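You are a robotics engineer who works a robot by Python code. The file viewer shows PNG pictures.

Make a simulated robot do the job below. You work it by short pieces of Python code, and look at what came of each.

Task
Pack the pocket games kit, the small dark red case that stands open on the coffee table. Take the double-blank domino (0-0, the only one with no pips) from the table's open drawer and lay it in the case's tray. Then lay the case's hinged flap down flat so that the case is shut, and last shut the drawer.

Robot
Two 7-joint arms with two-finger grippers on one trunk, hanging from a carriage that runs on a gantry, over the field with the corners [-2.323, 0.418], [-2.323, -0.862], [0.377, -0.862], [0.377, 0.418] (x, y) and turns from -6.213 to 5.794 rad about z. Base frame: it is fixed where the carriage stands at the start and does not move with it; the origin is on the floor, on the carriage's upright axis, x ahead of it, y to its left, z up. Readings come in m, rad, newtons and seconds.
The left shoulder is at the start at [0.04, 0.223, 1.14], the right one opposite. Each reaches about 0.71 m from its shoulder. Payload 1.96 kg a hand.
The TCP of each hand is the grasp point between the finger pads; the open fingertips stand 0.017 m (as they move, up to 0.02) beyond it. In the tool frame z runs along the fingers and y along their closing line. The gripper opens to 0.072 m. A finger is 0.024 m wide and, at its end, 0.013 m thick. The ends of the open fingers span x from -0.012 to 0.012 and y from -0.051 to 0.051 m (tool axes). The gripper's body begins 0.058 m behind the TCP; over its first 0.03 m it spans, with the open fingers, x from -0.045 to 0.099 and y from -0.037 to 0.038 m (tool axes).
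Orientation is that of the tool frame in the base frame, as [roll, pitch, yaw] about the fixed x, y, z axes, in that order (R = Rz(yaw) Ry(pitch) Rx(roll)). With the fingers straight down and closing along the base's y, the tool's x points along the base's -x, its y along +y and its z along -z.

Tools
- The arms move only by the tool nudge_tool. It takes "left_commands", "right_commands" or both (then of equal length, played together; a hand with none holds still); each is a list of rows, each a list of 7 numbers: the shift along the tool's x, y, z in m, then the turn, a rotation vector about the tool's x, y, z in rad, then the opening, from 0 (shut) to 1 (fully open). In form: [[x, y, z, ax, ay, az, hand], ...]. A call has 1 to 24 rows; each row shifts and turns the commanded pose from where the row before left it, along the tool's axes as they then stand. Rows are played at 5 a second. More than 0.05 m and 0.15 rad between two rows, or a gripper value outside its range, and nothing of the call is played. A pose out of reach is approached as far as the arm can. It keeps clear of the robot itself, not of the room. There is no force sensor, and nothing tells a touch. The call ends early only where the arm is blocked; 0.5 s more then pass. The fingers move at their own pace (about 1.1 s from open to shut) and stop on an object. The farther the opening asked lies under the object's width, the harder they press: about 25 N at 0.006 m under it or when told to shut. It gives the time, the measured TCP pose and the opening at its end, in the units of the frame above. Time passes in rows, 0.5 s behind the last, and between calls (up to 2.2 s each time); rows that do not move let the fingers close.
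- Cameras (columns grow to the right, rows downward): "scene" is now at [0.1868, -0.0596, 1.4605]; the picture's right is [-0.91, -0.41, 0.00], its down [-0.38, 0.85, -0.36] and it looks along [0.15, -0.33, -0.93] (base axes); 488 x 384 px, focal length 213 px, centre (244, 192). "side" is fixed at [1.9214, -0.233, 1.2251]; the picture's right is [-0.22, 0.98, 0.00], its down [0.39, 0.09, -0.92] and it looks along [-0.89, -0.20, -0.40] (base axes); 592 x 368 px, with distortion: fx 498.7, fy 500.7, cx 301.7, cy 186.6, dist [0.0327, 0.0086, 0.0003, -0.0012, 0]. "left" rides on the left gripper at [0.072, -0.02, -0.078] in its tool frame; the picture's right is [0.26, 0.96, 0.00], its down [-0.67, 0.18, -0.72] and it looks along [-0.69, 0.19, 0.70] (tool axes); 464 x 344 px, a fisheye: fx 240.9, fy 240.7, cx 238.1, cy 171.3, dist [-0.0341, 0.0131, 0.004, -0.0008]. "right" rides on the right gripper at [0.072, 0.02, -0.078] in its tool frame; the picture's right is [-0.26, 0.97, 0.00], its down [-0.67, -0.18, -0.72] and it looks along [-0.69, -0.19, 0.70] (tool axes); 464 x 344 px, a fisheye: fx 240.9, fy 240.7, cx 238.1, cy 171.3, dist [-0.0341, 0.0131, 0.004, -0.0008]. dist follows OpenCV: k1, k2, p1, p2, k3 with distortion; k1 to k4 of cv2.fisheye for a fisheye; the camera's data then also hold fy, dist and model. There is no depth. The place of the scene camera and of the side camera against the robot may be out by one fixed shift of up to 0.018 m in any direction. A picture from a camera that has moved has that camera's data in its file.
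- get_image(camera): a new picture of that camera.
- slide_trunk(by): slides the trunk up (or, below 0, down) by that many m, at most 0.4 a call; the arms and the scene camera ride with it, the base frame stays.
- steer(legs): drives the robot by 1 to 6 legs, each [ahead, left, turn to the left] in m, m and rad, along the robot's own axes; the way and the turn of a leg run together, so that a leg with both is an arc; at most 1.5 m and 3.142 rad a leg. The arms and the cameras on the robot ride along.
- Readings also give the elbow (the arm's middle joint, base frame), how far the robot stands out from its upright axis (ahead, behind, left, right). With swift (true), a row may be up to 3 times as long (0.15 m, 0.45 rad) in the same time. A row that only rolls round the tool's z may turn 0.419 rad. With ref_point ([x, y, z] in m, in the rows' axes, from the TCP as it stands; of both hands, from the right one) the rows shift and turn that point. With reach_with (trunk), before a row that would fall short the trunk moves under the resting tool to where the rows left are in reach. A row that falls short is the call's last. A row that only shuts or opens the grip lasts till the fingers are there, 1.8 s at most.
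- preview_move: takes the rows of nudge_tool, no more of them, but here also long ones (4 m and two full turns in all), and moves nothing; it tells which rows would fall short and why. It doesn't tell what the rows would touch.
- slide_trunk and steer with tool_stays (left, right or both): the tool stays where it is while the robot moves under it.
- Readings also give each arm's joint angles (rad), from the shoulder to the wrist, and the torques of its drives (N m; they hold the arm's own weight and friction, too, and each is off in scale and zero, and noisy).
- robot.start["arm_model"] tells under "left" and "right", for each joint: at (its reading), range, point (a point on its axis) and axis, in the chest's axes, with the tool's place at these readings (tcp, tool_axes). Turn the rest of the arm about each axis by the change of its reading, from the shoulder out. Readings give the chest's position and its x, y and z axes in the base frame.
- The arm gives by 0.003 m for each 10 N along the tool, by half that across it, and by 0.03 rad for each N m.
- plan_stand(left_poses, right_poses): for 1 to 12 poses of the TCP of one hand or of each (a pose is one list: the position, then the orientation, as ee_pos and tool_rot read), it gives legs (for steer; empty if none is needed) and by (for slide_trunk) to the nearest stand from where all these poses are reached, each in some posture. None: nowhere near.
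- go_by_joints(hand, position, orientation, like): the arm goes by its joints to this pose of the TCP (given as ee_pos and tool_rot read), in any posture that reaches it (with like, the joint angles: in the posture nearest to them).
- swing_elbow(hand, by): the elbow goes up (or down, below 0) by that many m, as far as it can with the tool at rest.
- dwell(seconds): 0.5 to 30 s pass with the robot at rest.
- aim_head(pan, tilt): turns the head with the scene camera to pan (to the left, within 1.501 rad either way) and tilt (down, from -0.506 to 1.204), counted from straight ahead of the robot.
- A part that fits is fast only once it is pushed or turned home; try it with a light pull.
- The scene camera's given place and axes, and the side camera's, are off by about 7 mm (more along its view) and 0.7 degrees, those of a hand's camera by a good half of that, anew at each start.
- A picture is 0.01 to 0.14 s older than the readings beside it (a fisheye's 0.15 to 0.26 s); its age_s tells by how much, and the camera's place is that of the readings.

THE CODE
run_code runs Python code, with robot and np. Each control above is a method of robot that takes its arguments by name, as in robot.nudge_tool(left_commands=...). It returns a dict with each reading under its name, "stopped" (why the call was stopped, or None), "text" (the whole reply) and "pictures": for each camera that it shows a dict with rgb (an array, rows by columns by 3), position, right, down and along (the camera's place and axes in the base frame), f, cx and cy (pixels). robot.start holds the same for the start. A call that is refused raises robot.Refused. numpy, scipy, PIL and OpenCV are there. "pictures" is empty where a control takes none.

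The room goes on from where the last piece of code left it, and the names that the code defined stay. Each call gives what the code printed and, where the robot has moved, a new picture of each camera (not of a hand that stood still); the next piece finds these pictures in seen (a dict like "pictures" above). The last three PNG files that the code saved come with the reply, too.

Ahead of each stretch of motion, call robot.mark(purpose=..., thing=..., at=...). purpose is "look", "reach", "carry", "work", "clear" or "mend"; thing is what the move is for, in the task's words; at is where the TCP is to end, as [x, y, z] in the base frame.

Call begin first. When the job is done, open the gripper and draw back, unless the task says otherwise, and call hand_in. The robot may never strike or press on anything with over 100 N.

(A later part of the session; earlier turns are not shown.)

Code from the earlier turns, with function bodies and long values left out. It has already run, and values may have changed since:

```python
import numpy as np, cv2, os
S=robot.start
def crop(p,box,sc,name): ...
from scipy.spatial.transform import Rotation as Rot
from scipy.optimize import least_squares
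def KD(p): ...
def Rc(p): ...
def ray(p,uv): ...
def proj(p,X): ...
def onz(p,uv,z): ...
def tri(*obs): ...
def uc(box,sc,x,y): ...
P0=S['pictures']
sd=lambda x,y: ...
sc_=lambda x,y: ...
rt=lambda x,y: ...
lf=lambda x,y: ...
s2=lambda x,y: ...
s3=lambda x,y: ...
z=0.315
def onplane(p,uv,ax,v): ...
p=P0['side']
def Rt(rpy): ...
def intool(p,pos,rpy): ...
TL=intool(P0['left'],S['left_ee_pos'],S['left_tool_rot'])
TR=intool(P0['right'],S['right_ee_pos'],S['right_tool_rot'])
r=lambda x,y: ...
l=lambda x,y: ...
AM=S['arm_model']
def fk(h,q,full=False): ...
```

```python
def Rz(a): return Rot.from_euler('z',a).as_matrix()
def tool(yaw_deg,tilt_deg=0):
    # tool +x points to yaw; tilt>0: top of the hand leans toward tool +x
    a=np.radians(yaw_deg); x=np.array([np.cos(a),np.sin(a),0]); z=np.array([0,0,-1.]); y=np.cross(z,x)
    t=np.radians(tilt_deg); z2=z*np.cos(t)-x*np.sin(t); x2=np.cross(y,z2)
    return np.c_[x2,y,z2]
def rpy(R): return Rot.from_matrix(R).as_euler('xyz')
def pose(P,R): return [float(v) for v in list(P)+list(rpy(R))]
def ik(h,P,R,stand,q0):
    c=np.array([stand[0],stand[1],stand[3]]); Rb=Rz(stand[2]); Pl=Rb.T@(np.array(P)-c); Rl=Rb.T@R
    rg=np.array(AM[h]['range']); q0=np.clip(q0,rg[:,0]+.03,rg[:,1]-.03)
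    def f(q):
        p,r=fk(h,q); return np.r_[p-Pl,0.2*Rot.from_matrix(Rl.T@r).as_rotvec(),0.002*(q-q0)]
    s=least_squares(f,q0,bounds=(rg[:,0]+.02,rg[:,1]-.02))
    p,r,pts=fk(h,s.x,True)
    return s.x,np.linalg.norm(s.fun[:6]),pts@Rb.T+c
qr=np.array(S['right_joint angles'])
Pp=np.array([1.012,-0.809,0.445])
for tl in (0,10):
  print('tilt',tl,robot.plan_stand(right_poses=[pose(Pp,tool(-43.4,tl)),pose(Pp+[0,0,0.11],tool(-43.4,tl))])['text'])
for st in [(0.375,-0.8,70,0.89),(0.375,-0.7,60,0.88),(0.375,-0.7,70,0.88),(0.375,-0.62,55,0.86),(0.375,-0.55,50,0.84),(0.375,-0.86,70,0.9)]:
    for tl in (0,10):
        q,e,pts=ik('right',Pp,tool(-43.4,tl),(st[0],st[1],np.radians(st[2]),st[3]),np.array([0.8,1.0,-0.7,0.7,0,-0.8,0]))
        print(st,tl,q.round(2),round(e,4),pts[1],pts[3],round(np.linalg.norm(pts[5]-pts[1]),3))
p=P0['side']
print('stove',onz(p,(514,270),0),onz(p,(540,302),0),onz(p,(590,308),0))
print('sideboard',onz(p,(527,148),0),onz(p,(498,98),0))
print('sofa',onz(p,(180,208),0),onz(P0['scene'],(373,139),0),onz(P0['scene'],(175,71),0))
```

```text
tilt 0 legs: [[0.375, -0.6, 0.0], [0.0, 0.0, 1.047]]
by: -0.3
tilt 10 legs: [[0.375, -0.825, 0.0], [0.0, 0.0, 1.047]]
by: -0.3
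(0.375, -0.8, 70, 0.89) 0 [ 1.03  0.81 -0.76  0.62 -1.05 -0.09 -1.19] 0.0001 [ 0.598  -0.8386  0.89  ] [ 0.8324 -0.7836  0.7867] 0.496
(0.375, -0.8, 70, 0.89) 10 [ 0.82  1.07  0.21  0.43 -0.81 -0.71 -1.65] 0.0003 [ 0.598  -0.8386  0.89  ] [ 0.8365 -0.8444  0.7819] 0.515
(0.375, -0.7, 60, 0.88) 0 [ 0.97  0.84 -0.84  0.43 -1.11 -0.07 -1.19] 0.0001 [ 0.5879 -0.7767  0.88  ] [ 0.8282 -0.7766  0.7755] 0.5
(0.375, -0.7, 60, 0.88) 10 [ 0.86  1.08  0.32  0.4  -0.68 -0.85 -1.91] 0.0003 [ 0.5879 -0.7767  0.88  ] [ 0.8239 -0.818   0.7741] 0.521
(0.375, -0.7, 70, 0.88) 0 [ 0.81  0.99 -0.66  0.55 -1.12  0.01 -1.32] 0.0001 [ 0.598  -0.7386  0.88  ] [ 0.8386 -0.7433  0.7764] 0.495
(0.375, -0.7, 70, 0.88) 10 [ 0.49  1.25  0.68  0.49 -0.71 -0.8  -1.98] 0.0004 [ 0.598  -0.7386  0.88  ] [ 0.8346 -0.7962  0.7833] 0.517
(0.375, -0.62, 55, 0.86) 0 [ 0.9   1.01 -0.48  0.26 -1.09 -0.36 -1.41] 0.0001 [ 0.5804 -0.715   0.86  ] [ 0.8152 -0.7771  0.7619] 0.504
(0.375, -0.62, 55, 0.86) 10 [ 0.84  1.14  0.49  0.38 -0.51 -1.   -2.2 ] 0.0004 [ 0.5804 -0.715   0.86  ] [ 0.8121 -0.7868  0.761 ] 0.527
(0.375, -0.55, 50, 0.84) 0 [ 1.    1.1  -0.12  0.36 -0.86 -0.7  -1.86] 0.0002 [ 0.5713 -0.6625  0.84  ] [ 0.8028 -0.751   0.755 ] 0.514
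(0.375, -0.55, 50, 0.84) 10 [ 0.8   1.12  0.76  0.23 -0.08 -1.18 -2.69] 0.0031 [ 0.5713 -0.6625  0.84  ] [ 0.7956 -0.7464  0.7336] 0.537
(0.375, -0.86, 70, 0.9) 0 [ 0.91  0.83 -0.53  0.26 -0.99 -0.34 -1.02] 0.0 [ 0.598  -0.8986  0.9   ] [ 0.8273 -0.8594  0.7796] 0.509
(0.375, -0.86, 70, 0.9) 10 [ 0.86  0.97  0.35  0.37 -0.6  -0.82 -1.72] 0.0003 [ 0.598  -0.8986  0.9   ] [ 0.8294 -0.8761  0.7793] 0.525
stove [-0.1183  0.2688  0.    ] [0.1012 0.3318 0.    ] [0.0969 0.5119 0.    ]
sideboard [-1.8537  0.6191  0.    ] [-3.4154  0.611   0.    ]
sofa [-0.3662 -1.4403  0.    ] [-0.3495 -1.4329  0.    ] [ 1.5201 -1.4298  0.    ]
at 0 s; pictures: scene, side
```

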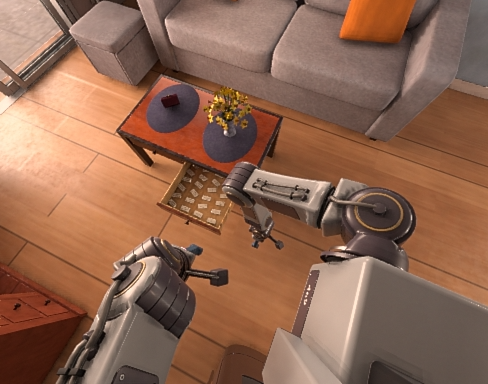

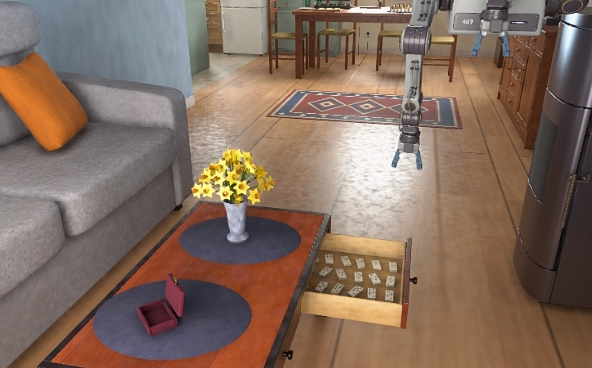

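```python
ST=dict(S)
def upd(r):
    global ST
    ST=r
    print('stopped',r['stopped'],'t',r['time_s'])
    for k in ('right_ee_pos','right_tool_rot','right_gripper_width','right_joint angles','right_joint torques','right_elbow','robot x, y, heading','chest position'): print(' ',k,r.get(k))
    return r
def leg_to(x,y,hd):
    x0,y0,h0=ST['robot x, y, heading']; th=hd-h0
    d=Rz(-h0)[:2,:2]@np.array([x-x0,y-y0])
    V=np.eye(2) if abs(th)<1e-4 else np.array([[np.sin(th),-(1-np.cos(th))],[1-np.cos(th),np.sin(th)]])/th
    a=np.linalg.solve(V,d); return [float(a[0]),float(a[1]),float(th)]
hd=np.radians(62)
off=Rz(hd)[:2,:2]@np.array([0.1957,-0.2423])
goal=np.array([0.467,-0.275])-off
L=leg_to(goal[0],goal[1],hd); print(goal,L)
robot.mark(purpose='reach',thing='double-blank domino',at=[0.467,-0.275,0.58])
r=upd(robot.steer(legs=[L])); print(r['text'])
```

```text
[ 0.1612 -0.334 ] [-0.04057084929683753, -0.38482790577123616, 1.0831041362364842]
stopped None t 3.4
  right_ee_pos [0.4633, -0.2768, 0.5799]
  right_tool_rot [3.141, -0.002, -2.06]
  right_gripper_width 0.0722
  right_joint angles [1.189, 0.108, 0.038, 1.567, -0.005, 0.377, -0.117]
  right_joint torques [10.16, 1.9, -0.94, 1.04, -0.12, -0.03, 0.02]
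  right_elbow [0.5014, -0.2145, 1.0187]
  robot x, y, heading [0.1534, -0.3366, 1.081]
  chest position [0.1561, -0.3347, 1.1406]
time_s: 3.4
left_ee_pos: [0.3284, -0.0764, 1.0001]
left_tool_rot: [-3.141, 0.003, -2.06]
left_gripper_width: 0.0722
left_joint angles: [2.45, -0.154, 1.021, 1.78, 0.691, -0.714, 0.445]
left_joint torques: [10.51, 5.07, 2.53, -4.45, -0.16, -0.07, 0.04]
left_elbow: [0.1129, -0.0724, 1.3244]
right_ee_pos: [0.4633, -0.2768, 0.5799]
right_tool_rot: [3.141, -0.002, -2.06]
right_gripper_width: 0.0722
right_joint angles: [1.189, 0.108, 0.038, 1.567, -0.005, 0.377, -0.117]
right_joint torques: [10.16, 1.9, -0.94, 1.04, -0.12, -0.03, 0.02]
right_elbow: [0.5014, -0.2145, 1.0187]
trunk travel left (down, up): [-0.463, 0.377]
robot x, y, heading: [0.1534, -0.3366, 1.081]
stands out: [0.357, 0.094, 0.281, 0.298]
chest position: [0.1561, -0.3347, 1.1406]
chest axes: [[0.4693, 0.883, 0.0], [-0.883, 0.4693, -0.0001], [-0.0001, 0.0001, 1.0]]
head pan, tilt: [-1.148, 1.201]
at 3 s; pictures: scene, right, left, side
```

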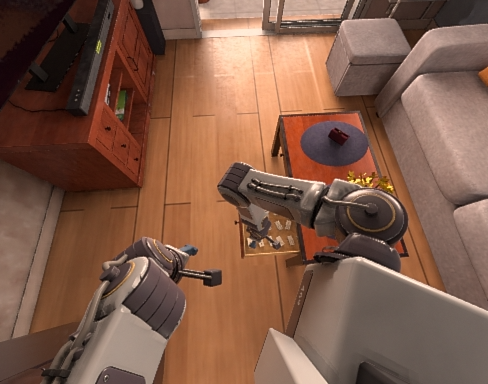

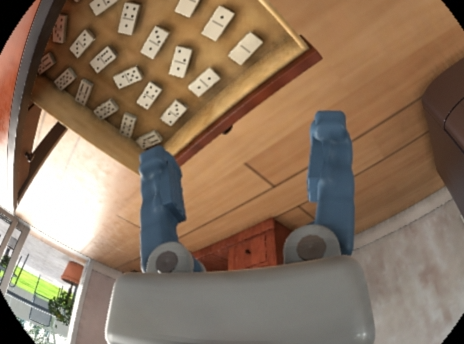

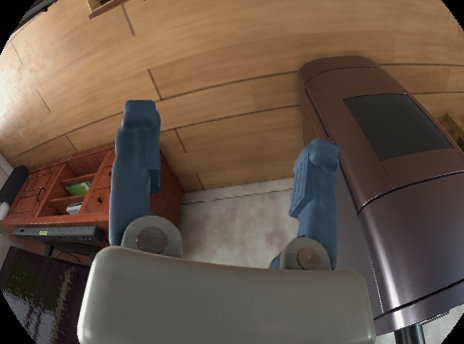

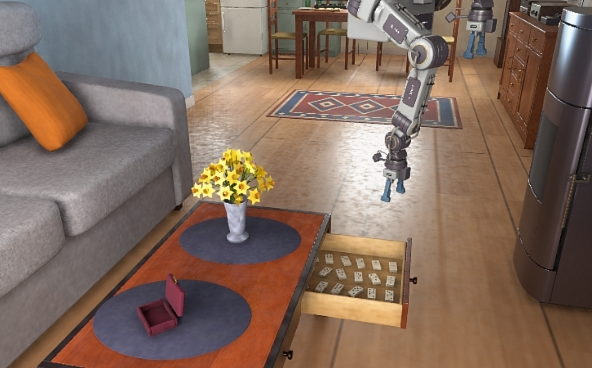

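```python
P1=dict(seen)
print({k:v for k,v in P1['right'].items() if k!='rgb'})
crop(P1['right'],(180,0,330,110),8,'a.png')
crop(P1['scene'],(310,110,370,160),14,'b.png')
crop(P1['side'],(335,0,500,210),5,'c.png')
```

```text
{'position': array([ 0.4116, -0.3293,  0.6573]), 'right': array([-0.7285,  0.6851, -0.0001]), 'down': array([0.4782, 0.5085, 0.7161]), 'along': array([ 0.4906,  0.5216, -0.6981]), 'f': 240.9, 'cx': 238.1, 'cy': 171.3, 'fy': 240.7, 'dist': array([-0.0341,  0.0131,  0.004 , -0.0008]), 'model': 'fisheye', 'age_s': 0.237}
at 3 s; pictures: a.png, b.png, c.png
```

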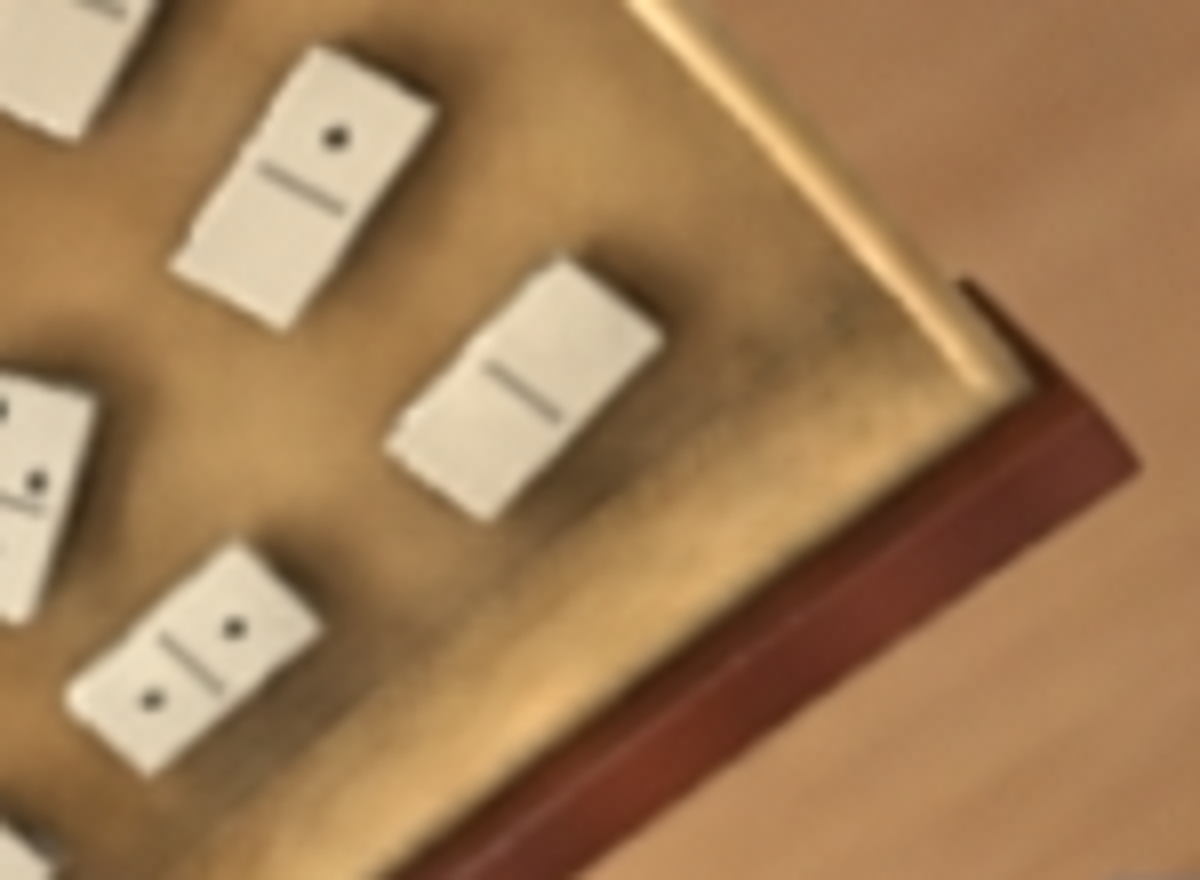

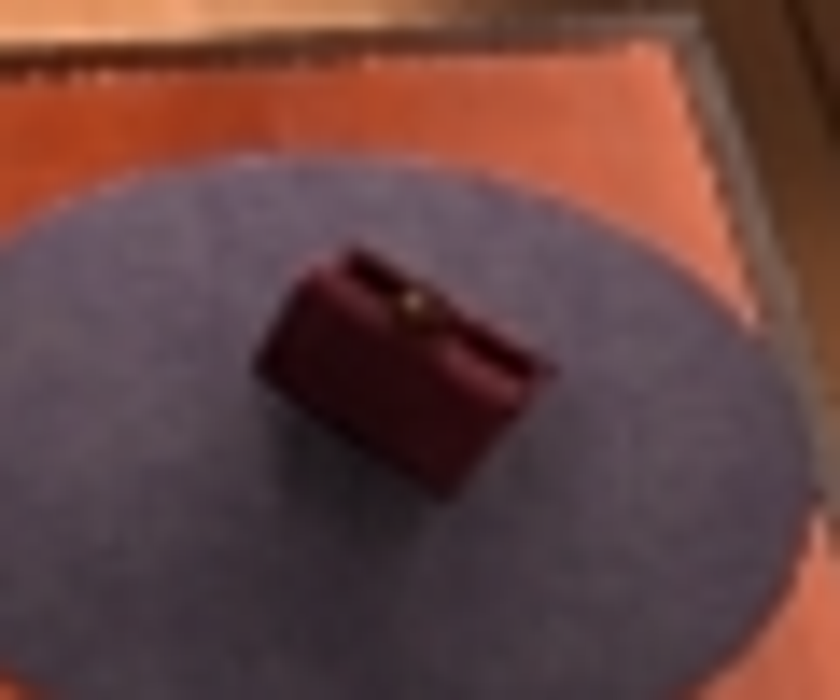

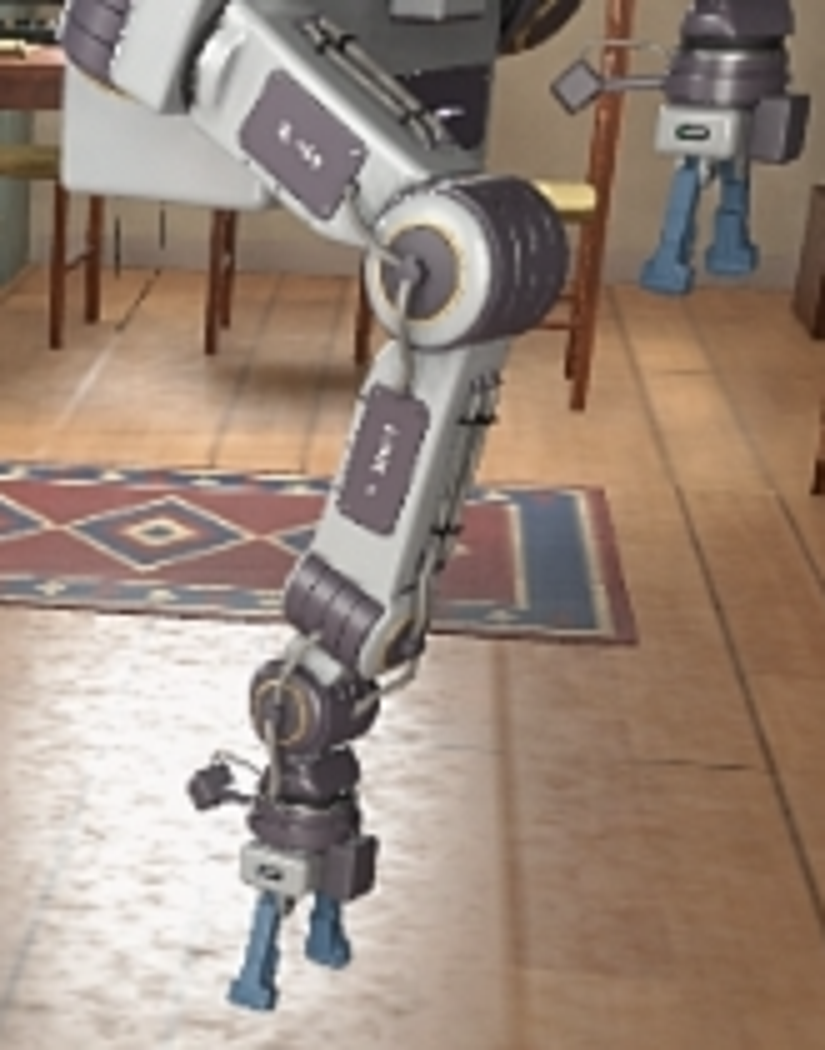

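```python
r1=lambda x,y:(P1['right'],uc((180,0),8,x,y))
print('centre',tri(r1(524,392),rt(648,298)),tri(r1(524,392),s2(743,322)),tri(r1(524,392),lf(696,265)))
print('1-1',tri(r1(192,664),rt(677,448)),tri(r1(192,664),s2(727,440)))
print('panel corner',tri(r1(1142,466),rt(805,258)),tri(r1(1142,466),sd(1248,151)))
print('wall corner',tri(r1(1032,385),rt(750,258)))
z=0.317
C=np.array([onz(*r1(*a),z) for a in [(563,252),(667,338),(487,523),(383,447)]])
print(C,C.mean(0),[np.linalg.norm(C[i]-C[(i+1)%4]).round(4) for i in range(4)])
d=(C[2]+C[3]-C[0]-C[1]); print(np.degrees(np.arctan2(d[1],d[0])))
for a in [(1142,466),(583,878),(1085,405),(450,865)]: print('panel',onz(*r1(*a),0.387))
for a in [(985,392),(1032,385),(385,875),(630,2),(660,2)]: print('wall',onz(*r1(*a),0.376))
print('0-1',[onz(*r1(*a),z) for a in [(440,108),(285,332)]],'1-1',[onz(*r1(*a),z) for a in [(238,537),(325,628)]])
```

```text
centre (array([ 0.4716, -0.252 ,  0.3175]), [array([-0.4, -1.1]), array([0.8, 0.3])]) (array([ 0.4719, -0.2501,  0.3196]), [array([0.4, 0.3]), array([-0.2,  0. ])]) (array([ 0.4659, -0.255 ,  0.3334]), [array([ 1.5, -2.2]), array([0. , 1.1])])
1-1 (array([ 0.5546, -0.2553,  0.3175]), [array([-0.4, -1.1]), array([0.8, 0.3])]) (array([ 0.5557, -0.2521,  0.3168]), [array([0.6, 0.5]), array([-0.4,  0. ])])
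panel corner (array([ 0.396 , -0.2021,  0.3883]), [array([-0.5, -1.4]), array([1.1, 0.4])]) (array([ 0.3959, -0.1967,  0.3871]), [array([1.7, 1.5]), array([-0.7,  0.3])])
wall corner (array([ 0.4021, -0.2173,  0.3775]), [array([-0.2, -0.6]), array([0.4, 0.2])])
[[ 0.4492 -0.2655  0.317 ]
 [ 0.4465 -0.2412  0.317 ]
 [ 0.4951 -0.2355  0.317 ]
 [ 0.4982 -0.2596  0.317 ]] [ 0.4723 -0.2505  0.317 ] [np.float64(0.0245), np.float64(0.0489), np.float64(0.0243), np.float64(0.0494)]
6.798869740221228
panel [ 0.3965 -0.1995  0.387 ]
panel [ 0.509  -0.1986  0.387 ]
panel [ 0.398 -0.213  0.387]
panel [ 0.5231 -0.2151  0.387 ]
wall [ 0.4089 -0.2195  0.376 ]
wall [ 0.4023 -0.216   0.376 ]
wall [ 0.5369 -0.2166  0.376 ]
wall [ 0.4099 -0.299   0.376 ]
wall [ 0.4068 -0.2963  0.376 ]
0-1 [array([ 0.4461, -0.2995,  0.317 ]), array([ 0.4947, -0.2879,  0.317 ])] 1-1 [array([ 0.53  , -0.2655,  0.317 ]), array([ 0.5321, -0.2407,  0.317 ])]
at 3 s; pictures: none, as the robot has not moved
```

```python
robot.mark(purpose='reach',thing='double-blank domino',at=[0.463,-0.277,0.425])
r=upd(robot.slide_trunk(by=-0.155))
```

```text
stopped None t 6.0
  right_ee_pos [0.4625, -0.2757, 0.4261]
  right_tool_rot [3.141, -0.002, -2.06]
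  right_gripper_width 0.0722
  right_joint angles [1.185, 0.108, 0.037, 1.562, -0.007, 0.375, -0.115]
  right_joint torques [9.72, 1.4, -0.9, 0.94, -0.05, -0.11, 0.02]
  right_elbow [0.5028, -0.2164, 0.8656]
  robot x, y, heading [0.1536, -0.3368, 1.081]
  chest position [0.1551, -0.3351, 0.9851]
at 6 s; pictures: scene, right, left, side
```

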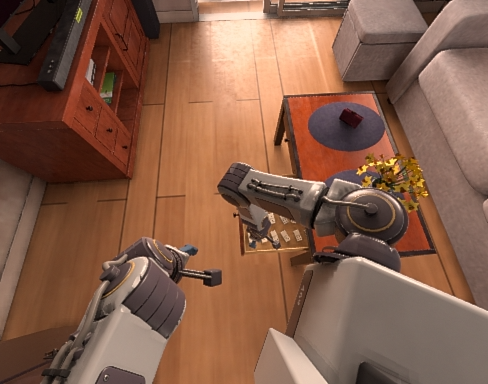

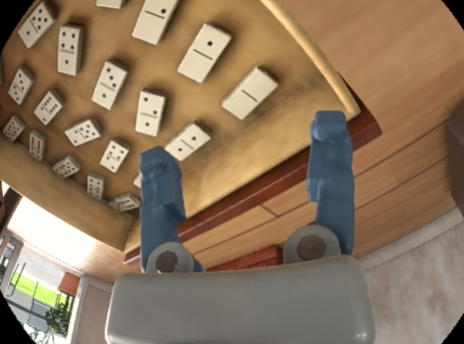

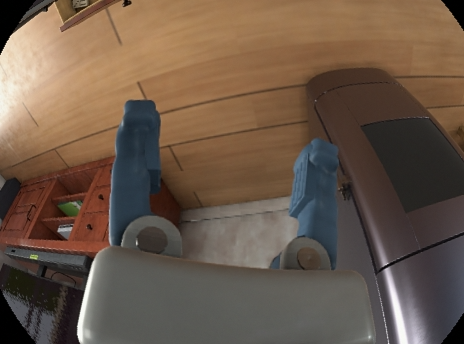

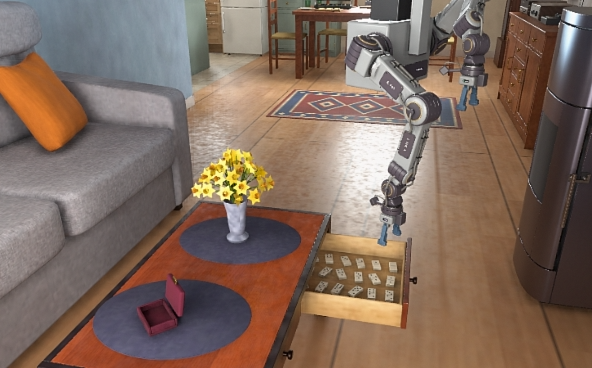

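```python
P2=dict(seen)
print({k:v for k,v in P2['right'].items() if k!='rgb'})
crop(P2['right'],(210,55,290,130),12,'a.png')
crop(P2['right'],(280,50,400,180),7,'b.png')
print(proj(P2['right'],C))
```

```text
{'position': array([ 0.4118, -0.3293,  0.5028]), 'right': array([-0.7294,  0.6841,  0.0009]), 'down': array([0.4792, 0.51  , 0.7143]), 'along': array([ 0.4882,  0.5215, -0.6998]), 'f': 240.9, 'cx': 238.1, 'cy': 171.3, 'fy': 240.7, 'dist': array([-0.0341,  0.0131,  0.004 , -0.0008]), 'model': 'fisheye', 'age_s': 0.231}
[[258.0768  69.7069]
 [279.079   87.4924]
 [241.576  122.7825]
 [220.6495 108.6747]]
at 6 s; pictures: a.png, b.png
```

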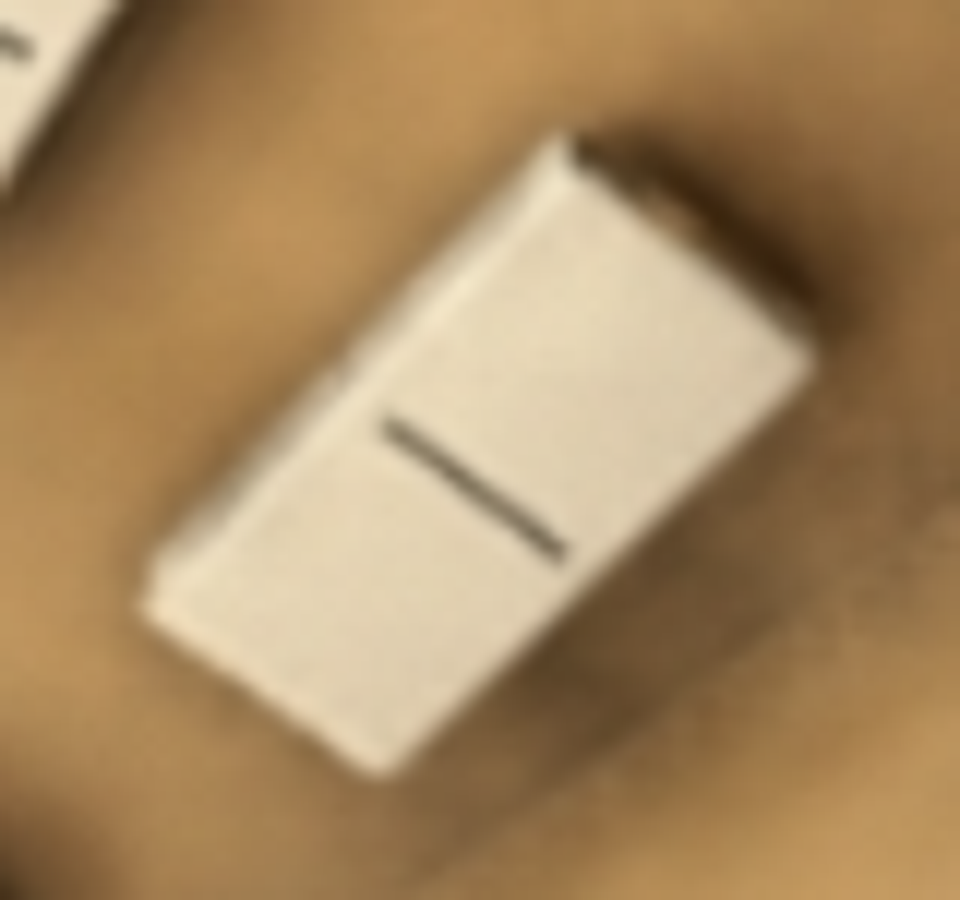

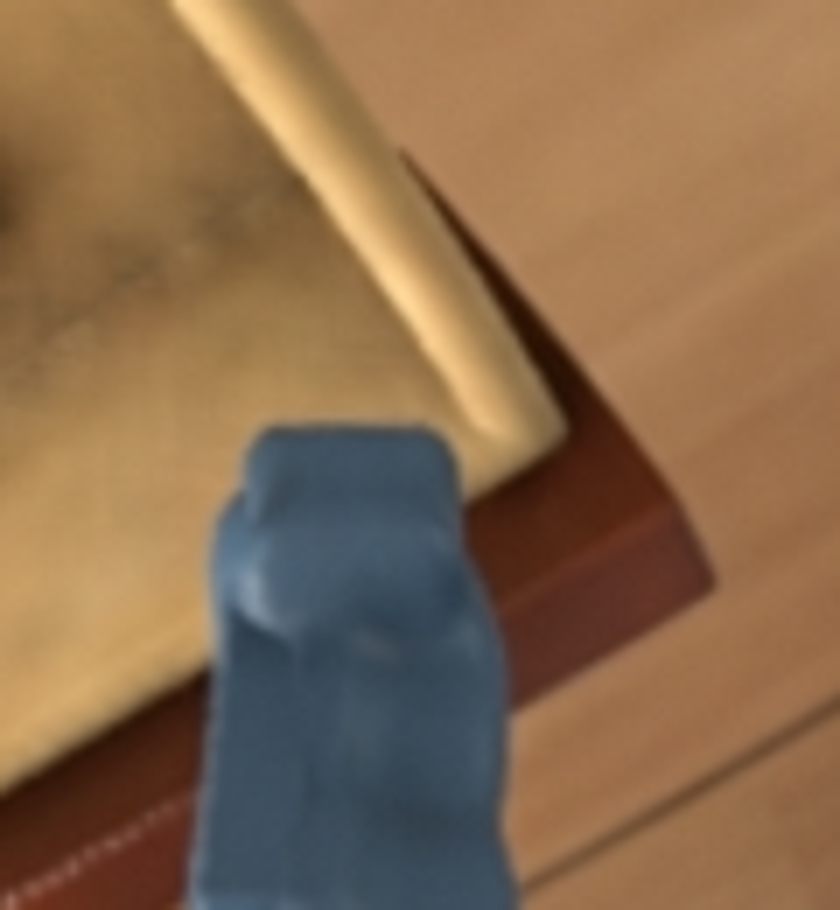

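```python
r2=lambda x,y:(P2['right'],uc((210,55),12,x,y)); r2b=lambda x,y:(P2['right'],uc((280,50),7,x,y))
print('centre',tri(r1(524,392),r2(475,490)),tri(rt(648,298),r2(475,490)),tri(s2(743,322),r2(475,490)))
print('panel',tri(r1(1142,466),r2b(718,585)),tri(rt(805,258),r2b(718,585)))
def bar(p,X,rad=5):
    uv=proj(p,X)[0]; return uv
for z in (0.317,0.321):
    C2=np.array([onz(*r2(*a),z) for a in [(565,160),(822,360),(378,785),(135,607)]])
    d=(C2[2]+C2[3]-C2[0]-C2[1]); print(z,C2.mean(0),[np.linalg.norm(C2[i]-C2[(i+1)%4]).round(4) for i in range(4)],np.degrees(np.arctan2(d[1],d[0])))
    print([onz(*r2(*a),z-0.01) for a in [(557,128),(158,555)]],C2[[0,3]])
print(onz(*r2(600,770),0.3075),onz(*r2(750,640),0.3075))

from scipy.spatial.transform import Slerp
def cur(): return np.array(ST['right_ee_pos']),Rt(ST['right_tool_rot'])
def rows_from(poses,P=None,R=None):
    if P is None: P,R=cur()
    out=[]
    for p,r,g in poses:
        out.append([float(v) for v in np.r_[R.T@(p-P),Rot.from_matrix(R.T@r).as_rotvec(),g]]); P,R=p,r
    return out
def slerp(R0,R1,s): return R0@Rot.from_rotvec(s*Rot.from_matrix(R0.T@R1).as_rotvec()).as_matrix()
def sm(s): return s*s*(3-2*s)
P,R=cur()
Rg=tool(-83.2,8)
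Pg=np.array([0.472,-0.251,0.330])+0.002*Rg[:,0]*[1,1,0]
Ppre=Pg+[0,0,0.035]
n=7; ps=[]
for i in range(1,n+1):
    s=i/n; a=min(1,s*7/6)
    p=P+(Ppre-P)*[sm(a),sm(a),s**1.6]
    ps.append((p,slerp(R,Rg,a),1+(0.9-1)*a))
rows=rows_from(ps); print(np.round(rows,3))
print(robot.preview_move(right_commands=rows+rows_from([(Pg,Rg,0.9)],Ppre,Rg))['text'])
```

```text
centre (array([ 0.4745, -0.2474,  0.3052]), [array([ 0., -0.]), array([-0.,  0.])]) (array([ 0.4701, -0.2532,  0.3183]), [array([0.2, 0.1]), array([-0. , -0.4])]) (array([ 0.4703, -0.251 ,  0.318 ]), [array([-0.5,  0.1]), array([1.5, 1.2])])
panel (array([ 0.3959, -0.1966,  0.3809]), [array([ 0.1, -0.1]), array([-0.2,  0.2])]) (array([ 0.3964, -0.2035,  0.3869]), [array([0.1, 0.1]), array([ 0. , -0.3])])
0.317 [ 0.4708 -0.253   0.317 ] [np.float64(0.0238), np.float64(0.0482), np.float64(0.0241), np.float64(0.0468)] 6.83356239352861
[array([ 0.4498, -0.2665,  0.307 ]), array([ 0.4954, -0.2605,  0.307 ])] [[ 0.449  -0.2676  0.317 ]
 [ 0.4955 -0.2621  0.317 ]]
0.321 [ 0.4696 -0.2546  0.321 ] [np.float64(0.0233), np.float64(0.0472), np.float64(0.0235), np.float64(0.0458)] 6.833562393528703
[array([ 0.449 , -0.2678,  0.311 ]), array([ 0.4937, -0.2619,  0.311 ])] [[ 0.4482 -0.2689  0.321 ]
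 [ 0.4937 -0.2636  0.321 ]]
[ 0.4834 -0.2225  0.3075] [ 0.4667 -0.224   0.3075]
[[-0.002  0.     0.003 -0.007 -0.023 -0.101  0.983]
 [-0.004 -0.     0.006 -0.007 -0.023 -0.101  0.967]
 [-0.006 -0.001  0.008 -0.007 -0.023 -0.101  0.95 ]
 [-0.005 -0.001  0.01  -0.007 -0.023 -0.101  0.933]
 [-0.003 -0.002  0.011 -0.007 -0.023 -0.101  0.917]
 [-0.    -0.001  0.012 -0.007 -0.023 -0.101  0.9  ]
 [ 0.002  0.     0.013  0.     0.     0.     0.9  ]]
every row is in reach
at 6 s; pictures: scene, side
```

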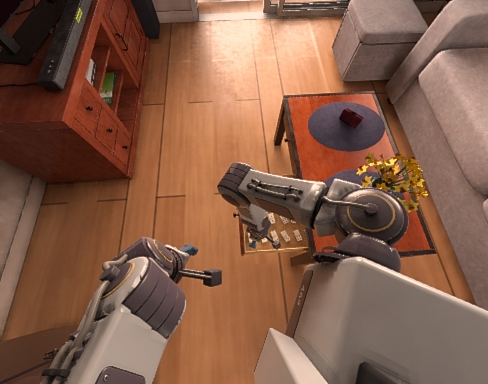

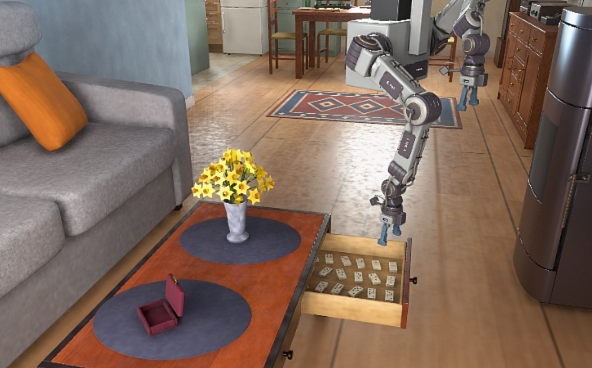

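```python
Pg=np.array([0.471,-0.252,0.330])+0.002*Rg[:,0]*[1,1,0]
Ppre=Pg+[0,0,0.03]
n=7; ps=[]
for i in range(1,n+1):
    s=i/n; a=min(1,s*7/6)
    p=P+(Ppre-P)*[sm(a),sm(a),s**1.6]
    ps.append((p,slerp(R,Rg,a),1+(0.88-1)*a))
robot.mark(purpose='reach',thing='double-blank domino',at=[float(v) for v in Pg])
r=upd(robot.nudge_tool(right_commands=rows_from(ps)))
print(Ppre,rpy(Rg))
```

```text
stopped None t 8.3
  right_ee_pos [0.4716, -0.2539, 0.3598]
  right_tool_rot [3.141, 0.138, -1.45]
  right_gripper_width 0.0628
  right_joint angles [0.895, 0.0, -0.18, 1.096, -0.216, 0.325, -0.545]
  right_joint torques [9.44, 1.42, -1.61, 0.38, -0.14, 0.1, 0.02]
  right_elbow [0.4647, -0.242, 0.8037]
  robot x, y, heading [0.1536, -0.3368, 1.081]
  chest position [0.155, -0.3352, 0.9851]
[ 0.4712 -0.254   0.36  ] [ 3.1416  0.1396 -1.4521]
at 8 s; pictures: scene, right, side
```

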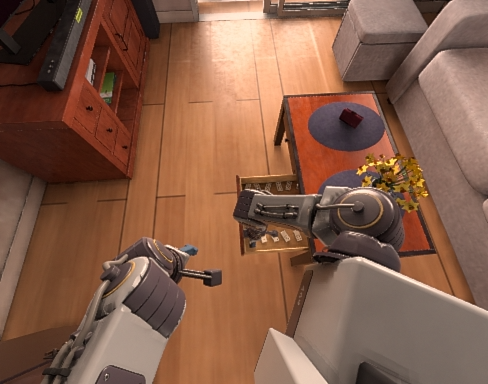

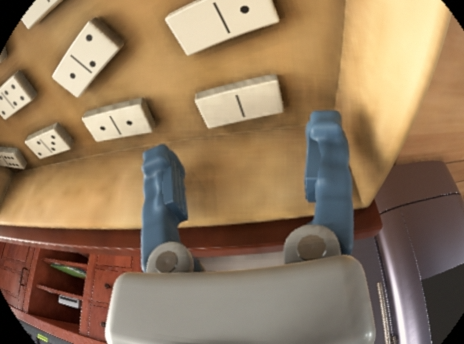

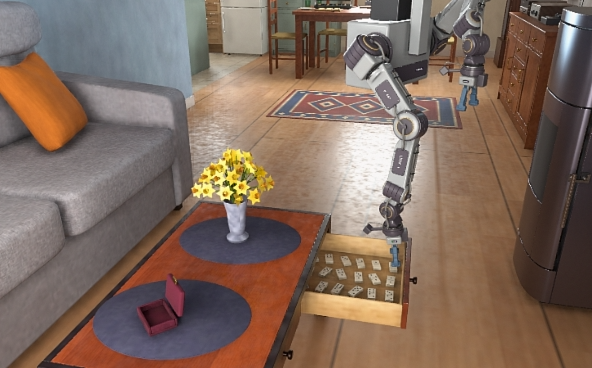

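```python
P3=dict(seen); CP,CR=Ppre.copy(),Rg.copy()
print({k:v for k,v in P3['right'].items() if k!='rgb'})
crop(P3['right'],(130,60,360,230),5,'a.png')
crop(P3['side'],(365,205,425,285),12,'b.png')
crop(P3['right'],(185,65,295,140),10,'c.png')
print(proj(P3['side'],ST['right_ee_pos']))
```

```text
{'position': array([ 0.4623, -0.3379,  0.427 ]), 'right': array([-0.9895,  0.1392,  0.0384]), 'down': array([0.1138, 0.5878, 0.8009]), 'along': array([ 0.0889,  0.7969, -0.5975]), 'f': 240.9, 'cx': 238.1, 'cy': 171.3, 'fy': 240.7, 'dist': array([-0.0341,  0.0131,  0.004 , -0.0008]), 'model': 'fisheye', 'age_s': 0.245}
[[391.9182 254.1927]]
at 8 s; pictures: a.png, b.png, c.png
```

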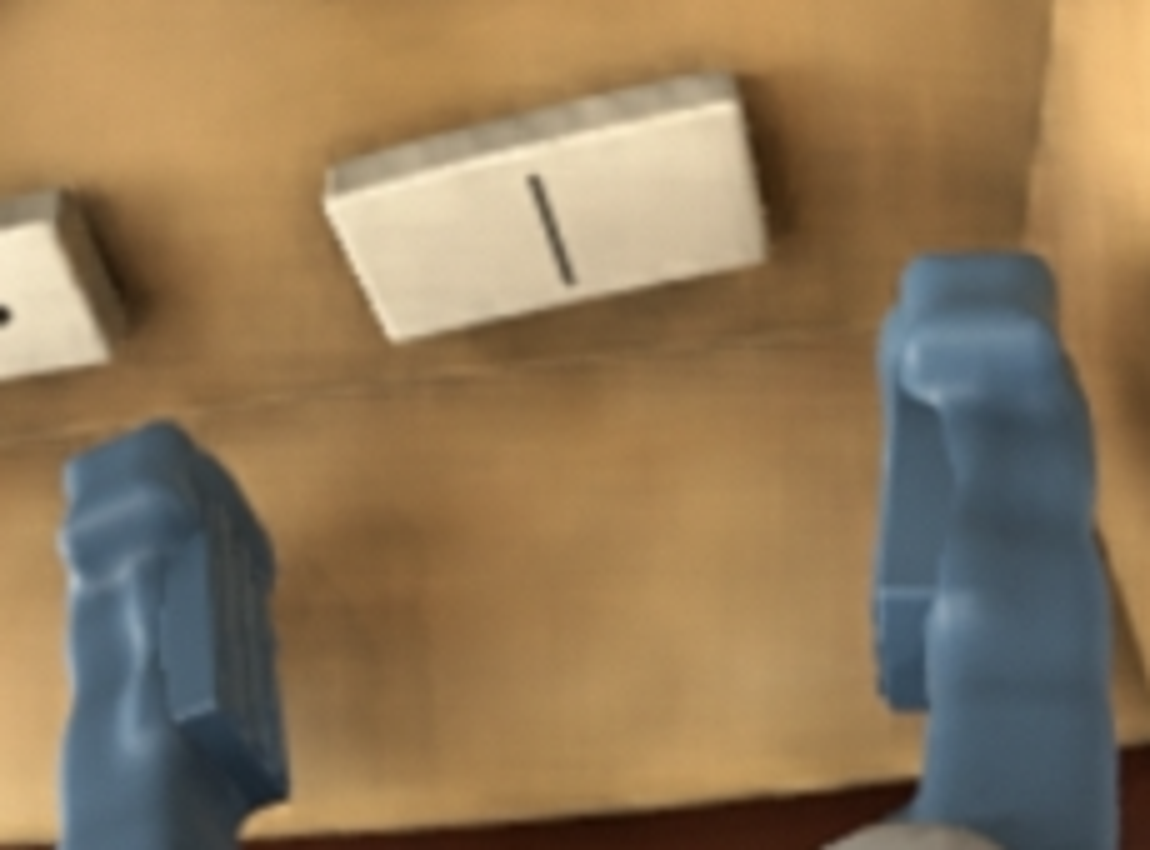

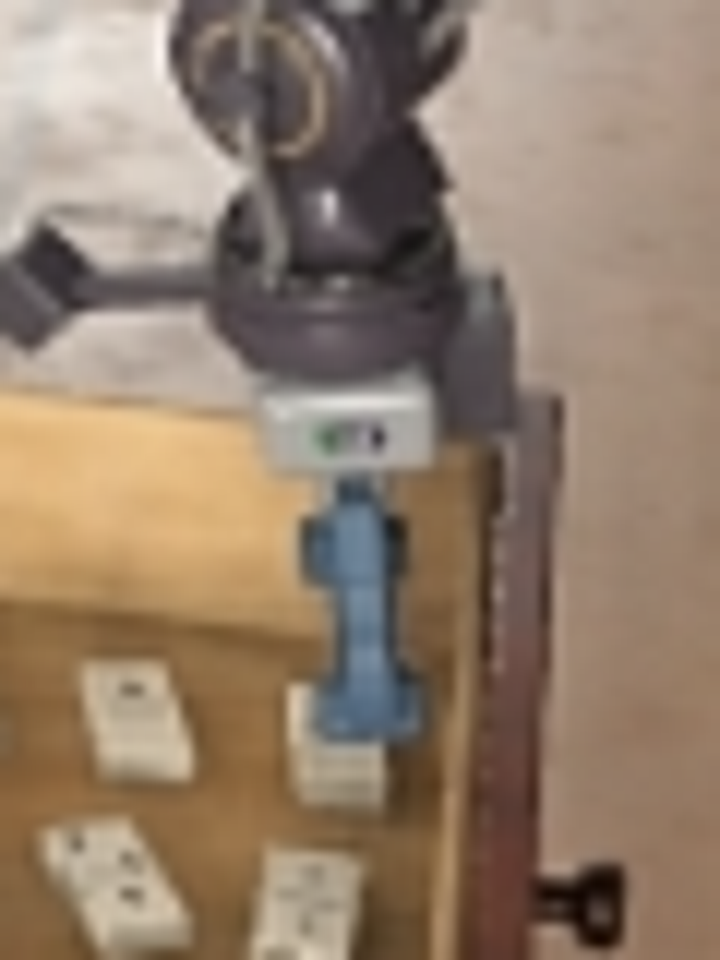

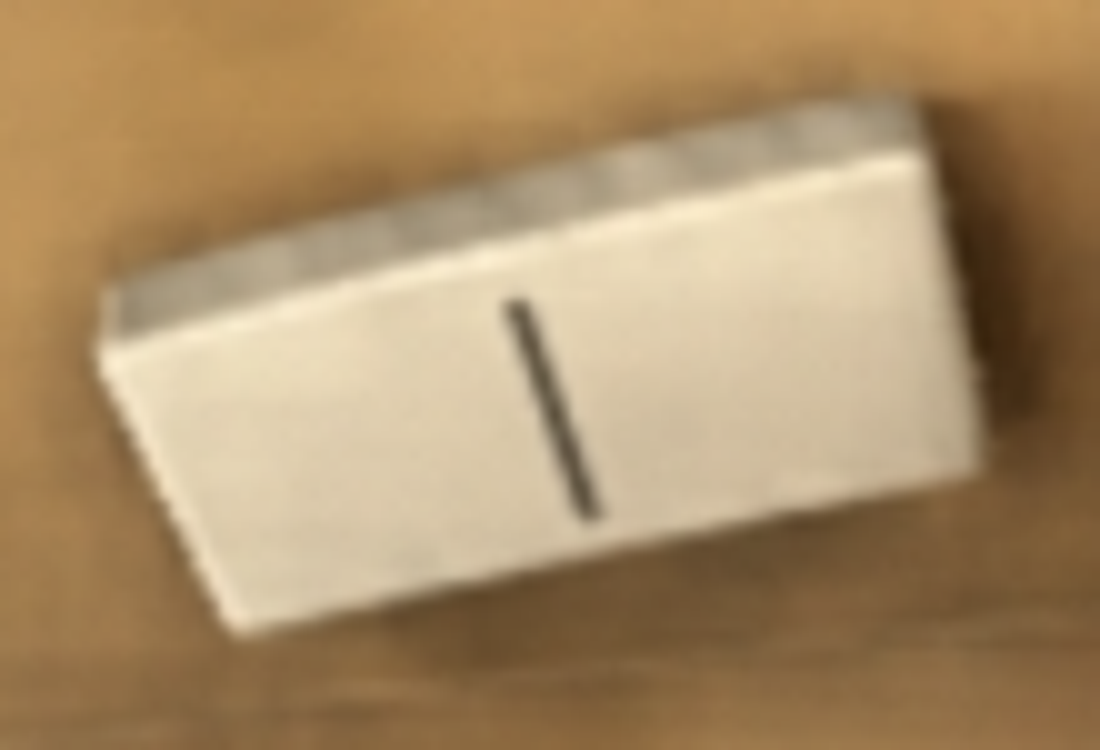

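```python
r3=lambda x,y:(P3['right'],uc((185,65),10,x,y)); r3a=lambda x,y:(P3['right'],uc((130,60),5,x,y))
print('centre',tri(r3(553,410),r2(475,490)),tri(r3(553,410),r1(524,392)),tri(r3(553,410),rt(648,298)))
for z in (0.315,0.317,0.319):
    C3=np.array([onz(*r3(*a),z) for a in [(925,152),(985,472),(235,640),(97,352)]])
    d=(C3[2]+C3[3]-C3[0]-C3[1]); print(z,C3.mean(0),[np.linalg.norm(C3[i]-C3[(i+1)%4]).round(4) for i in range(4)],np.degrees(np.arctan2(d[1],d[0])))
    for th in (0.008,0.010): print('   ',th,[(onz(*r3(*a),z-th)-C3[i]).round(4) for a,i in [((915,92),0),((105,290),3)]])
T3=intool(P3['right'],ST['right_ee_pos'],ST['right_tool_rot']); print(T3['position'],T3['along'],T3['right'])
t3=lambda x,y:(T3,uc((130,60),5,x,y))
for xx in (0.010,0.012):
  print('pad rear +x',onplane(*t3(213,712),0,xx),onplane(*t3(880,592),0,xx),' -x',onplane(*t3(287,795),0,-xx),onplane(*t3(888,708),0,-xx))
  print('tip',onplane(*t3(170,422),0,xx*0.7),onplane(*t3(912,256),0,xx*0.7),onplane(*t3(68,465),0,xx*0.7),onplane(*t3(1040,256),0,xx*0.7))
print('pivots',onplane(T3,(166.5,261.5),0,0.008),onplane(T3,(312,246.5),0,0.008))
```

```text
centre (array([ 0.4695, -0.2536,  0.3185]), [array([-1. ,  1.2]), array([ 0.2, -1. ])]) (array([ 0.4711, -0.25  ,  0.3137]), [array([-3.1,  1.4]), array([ 0.8, -1.1])]) (array([ 0.4691, -0.2538,  0.3183]), [array([-0.4,  0.7]), array([-0.2, -0.1])])
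0.315 [ 0.469  -0.2519  0.315 ] [np.float64(0.0238), np.float64(0.048), np.float64(0.024), np.float64(0.0478)] 7.181392101462944
    0.008 [array([-0.0007,  0.0008, -0.008 ]), array([ 0.0006,  0.001 , -0.008 ])]
    0.01 [array([-0.001,  0.002, -0.01 ]), array([ 0.0011,  0.0024, -0.01  ])]
0.317 [ 0.4688 -0.2535  0.317 ] [np.float64(0.0233), np.float64(0.0472), np.float64(0.0236), np.float64(0.0469)] 7.181392101462939
    0.008 [array([-0.0007,  0.0009, -0.008 ]), array([ 0.0006,  0.0011, -0.008 ])]
    0.01 [array([-0.001 ,  0.0021, -0.01  ]), array([ 0.0012,  0.0024, -0.01  ])]
0.319 [ 0.4687 -0.255   0.319 ] [np.float64(0.0229), np.float64(0.0463), np.float64(0.0231), np.float64(0.0461)] 7.181392101462904
    0.008 [array([-0.0007,  0.001 , -0.008 ]), array([ 0.0007,  0.0012, -0.008 ])]
    0.01 [array([-0.001 ,  0.0022, -0.01  ]), array([ 0.0012,  0.0025, -0.01  ])]
[ 0.0722  0.0194 -0.0779] [-0.6908 -0.1847  0.6991] [-0.2603  0.9655 -0.0021]
pad rear +x [ 0.01   -0.0231 -0.0245] [ 0.01    0.0264 -0.0241]  -x [-0.01   -0.0268 -0.0187] [-0.01    0.027  -0.0196]
tip [ 0.007  -0.0393  0.0192] [0.007  0.039  0.0196] [ 0.007  -0.0518  0.0163] [0.007  0.0511 0.0159]
pad rear +x [ 0.012  -0.0217 -0.0262] [ 0.012   0.0262 -0.0259]  -x [-0.012  -0.028  -0.0172] [-0.012   0.0272 -0.0181]
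tip [ 0.0084 -0.038   0.0171] [0.0084 0.0386 0.0175] [ 0.0084 -0.0503  0.0143] [0.0084 0.0504 0.0139]
pivots [ 0.008  -0.0223 -0.0483] [ 0.008   0.024  -0.0486]
at 8 s; pictures: none, as the robot has not moved
```

```python
def go(ps,**k):
    global CP,CR
    r=upd(robot.nudge_tool(right_commands=rows_from(ps,CP,CR),**k))
    CP,CR=ps[-1][0].copy(),ps[-1][1].copy()
    print('  err',np.array(r['right_ee_pos'])-CP,Rot.from_matrix(CR.T@Rt(r['right_tool_rot'])).as_rotvec())
    return r
Pg=np.array([0.469,-0.2528,0.3285])+0.002*Rg[:,0]*[1,1,0]
robot.mark(purpose='reach',thing='double-blank domino',at=[float(v) for v in Pg])
ps=[(Pg+[0,0,0.017],Rg,0.88),(Pg+[0,0,0.006],Rg,0.88),(Pg,Rg,0.88),(Pg,Rg,0.88),(Pg,Rg,0.55)]
r=go(ps)
P4=dict(seen)
```

```text
stopped None t 10.4
  right_ee_pos [0.4682, -0.2542, 0.3289]
  right_tool_rot [3.141, 0.138, -1.45]
  right_gripper_width 0.0501
  right_joint angles [0.717, 0.019, -0.166, 0.789, -0.194, 0.199, -0.517]
  right_joint torques [8.68, 2.28, -1.46, -0.48, -0.22, 0.08, 0.03]
  right_elbow [0.4505, -0.2774, 0.7715]
  robot x, y, heading [0.1536, -0.3368, 1.081]
  chest position [0.155, -0.3352, 0.9851]
  err [-0.001   0.0006  0.0004] [-0.0009  0.0016 -0.0021]
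at 10 s; pictures: scene, right, side
```

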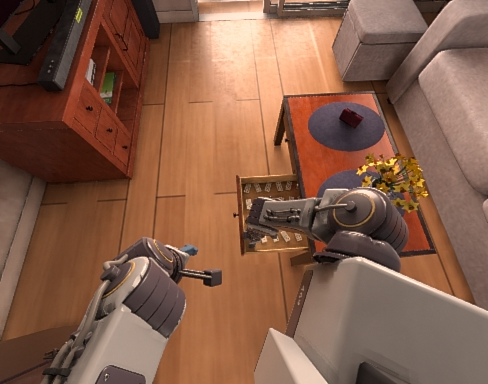

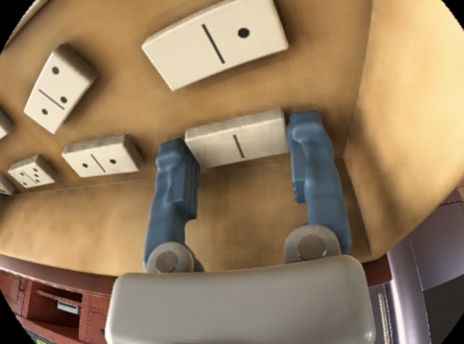

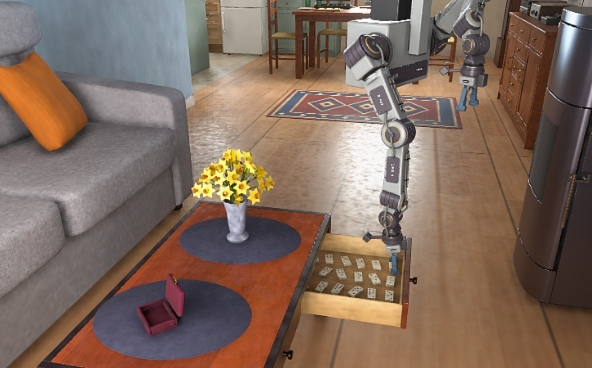

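```python
P4=dict(seen)
g=robot.get_image(camera='right'); print(g['text'][:400])
P4['right']=g['pictures']['right']
crop(P4['right'],(145,95,345,225),6,'a.png')
crop(P4['side'],(370,220,425,290),12,'b.png')
```

```text
taken
at 10 s; pictures: a.png, b.png
```

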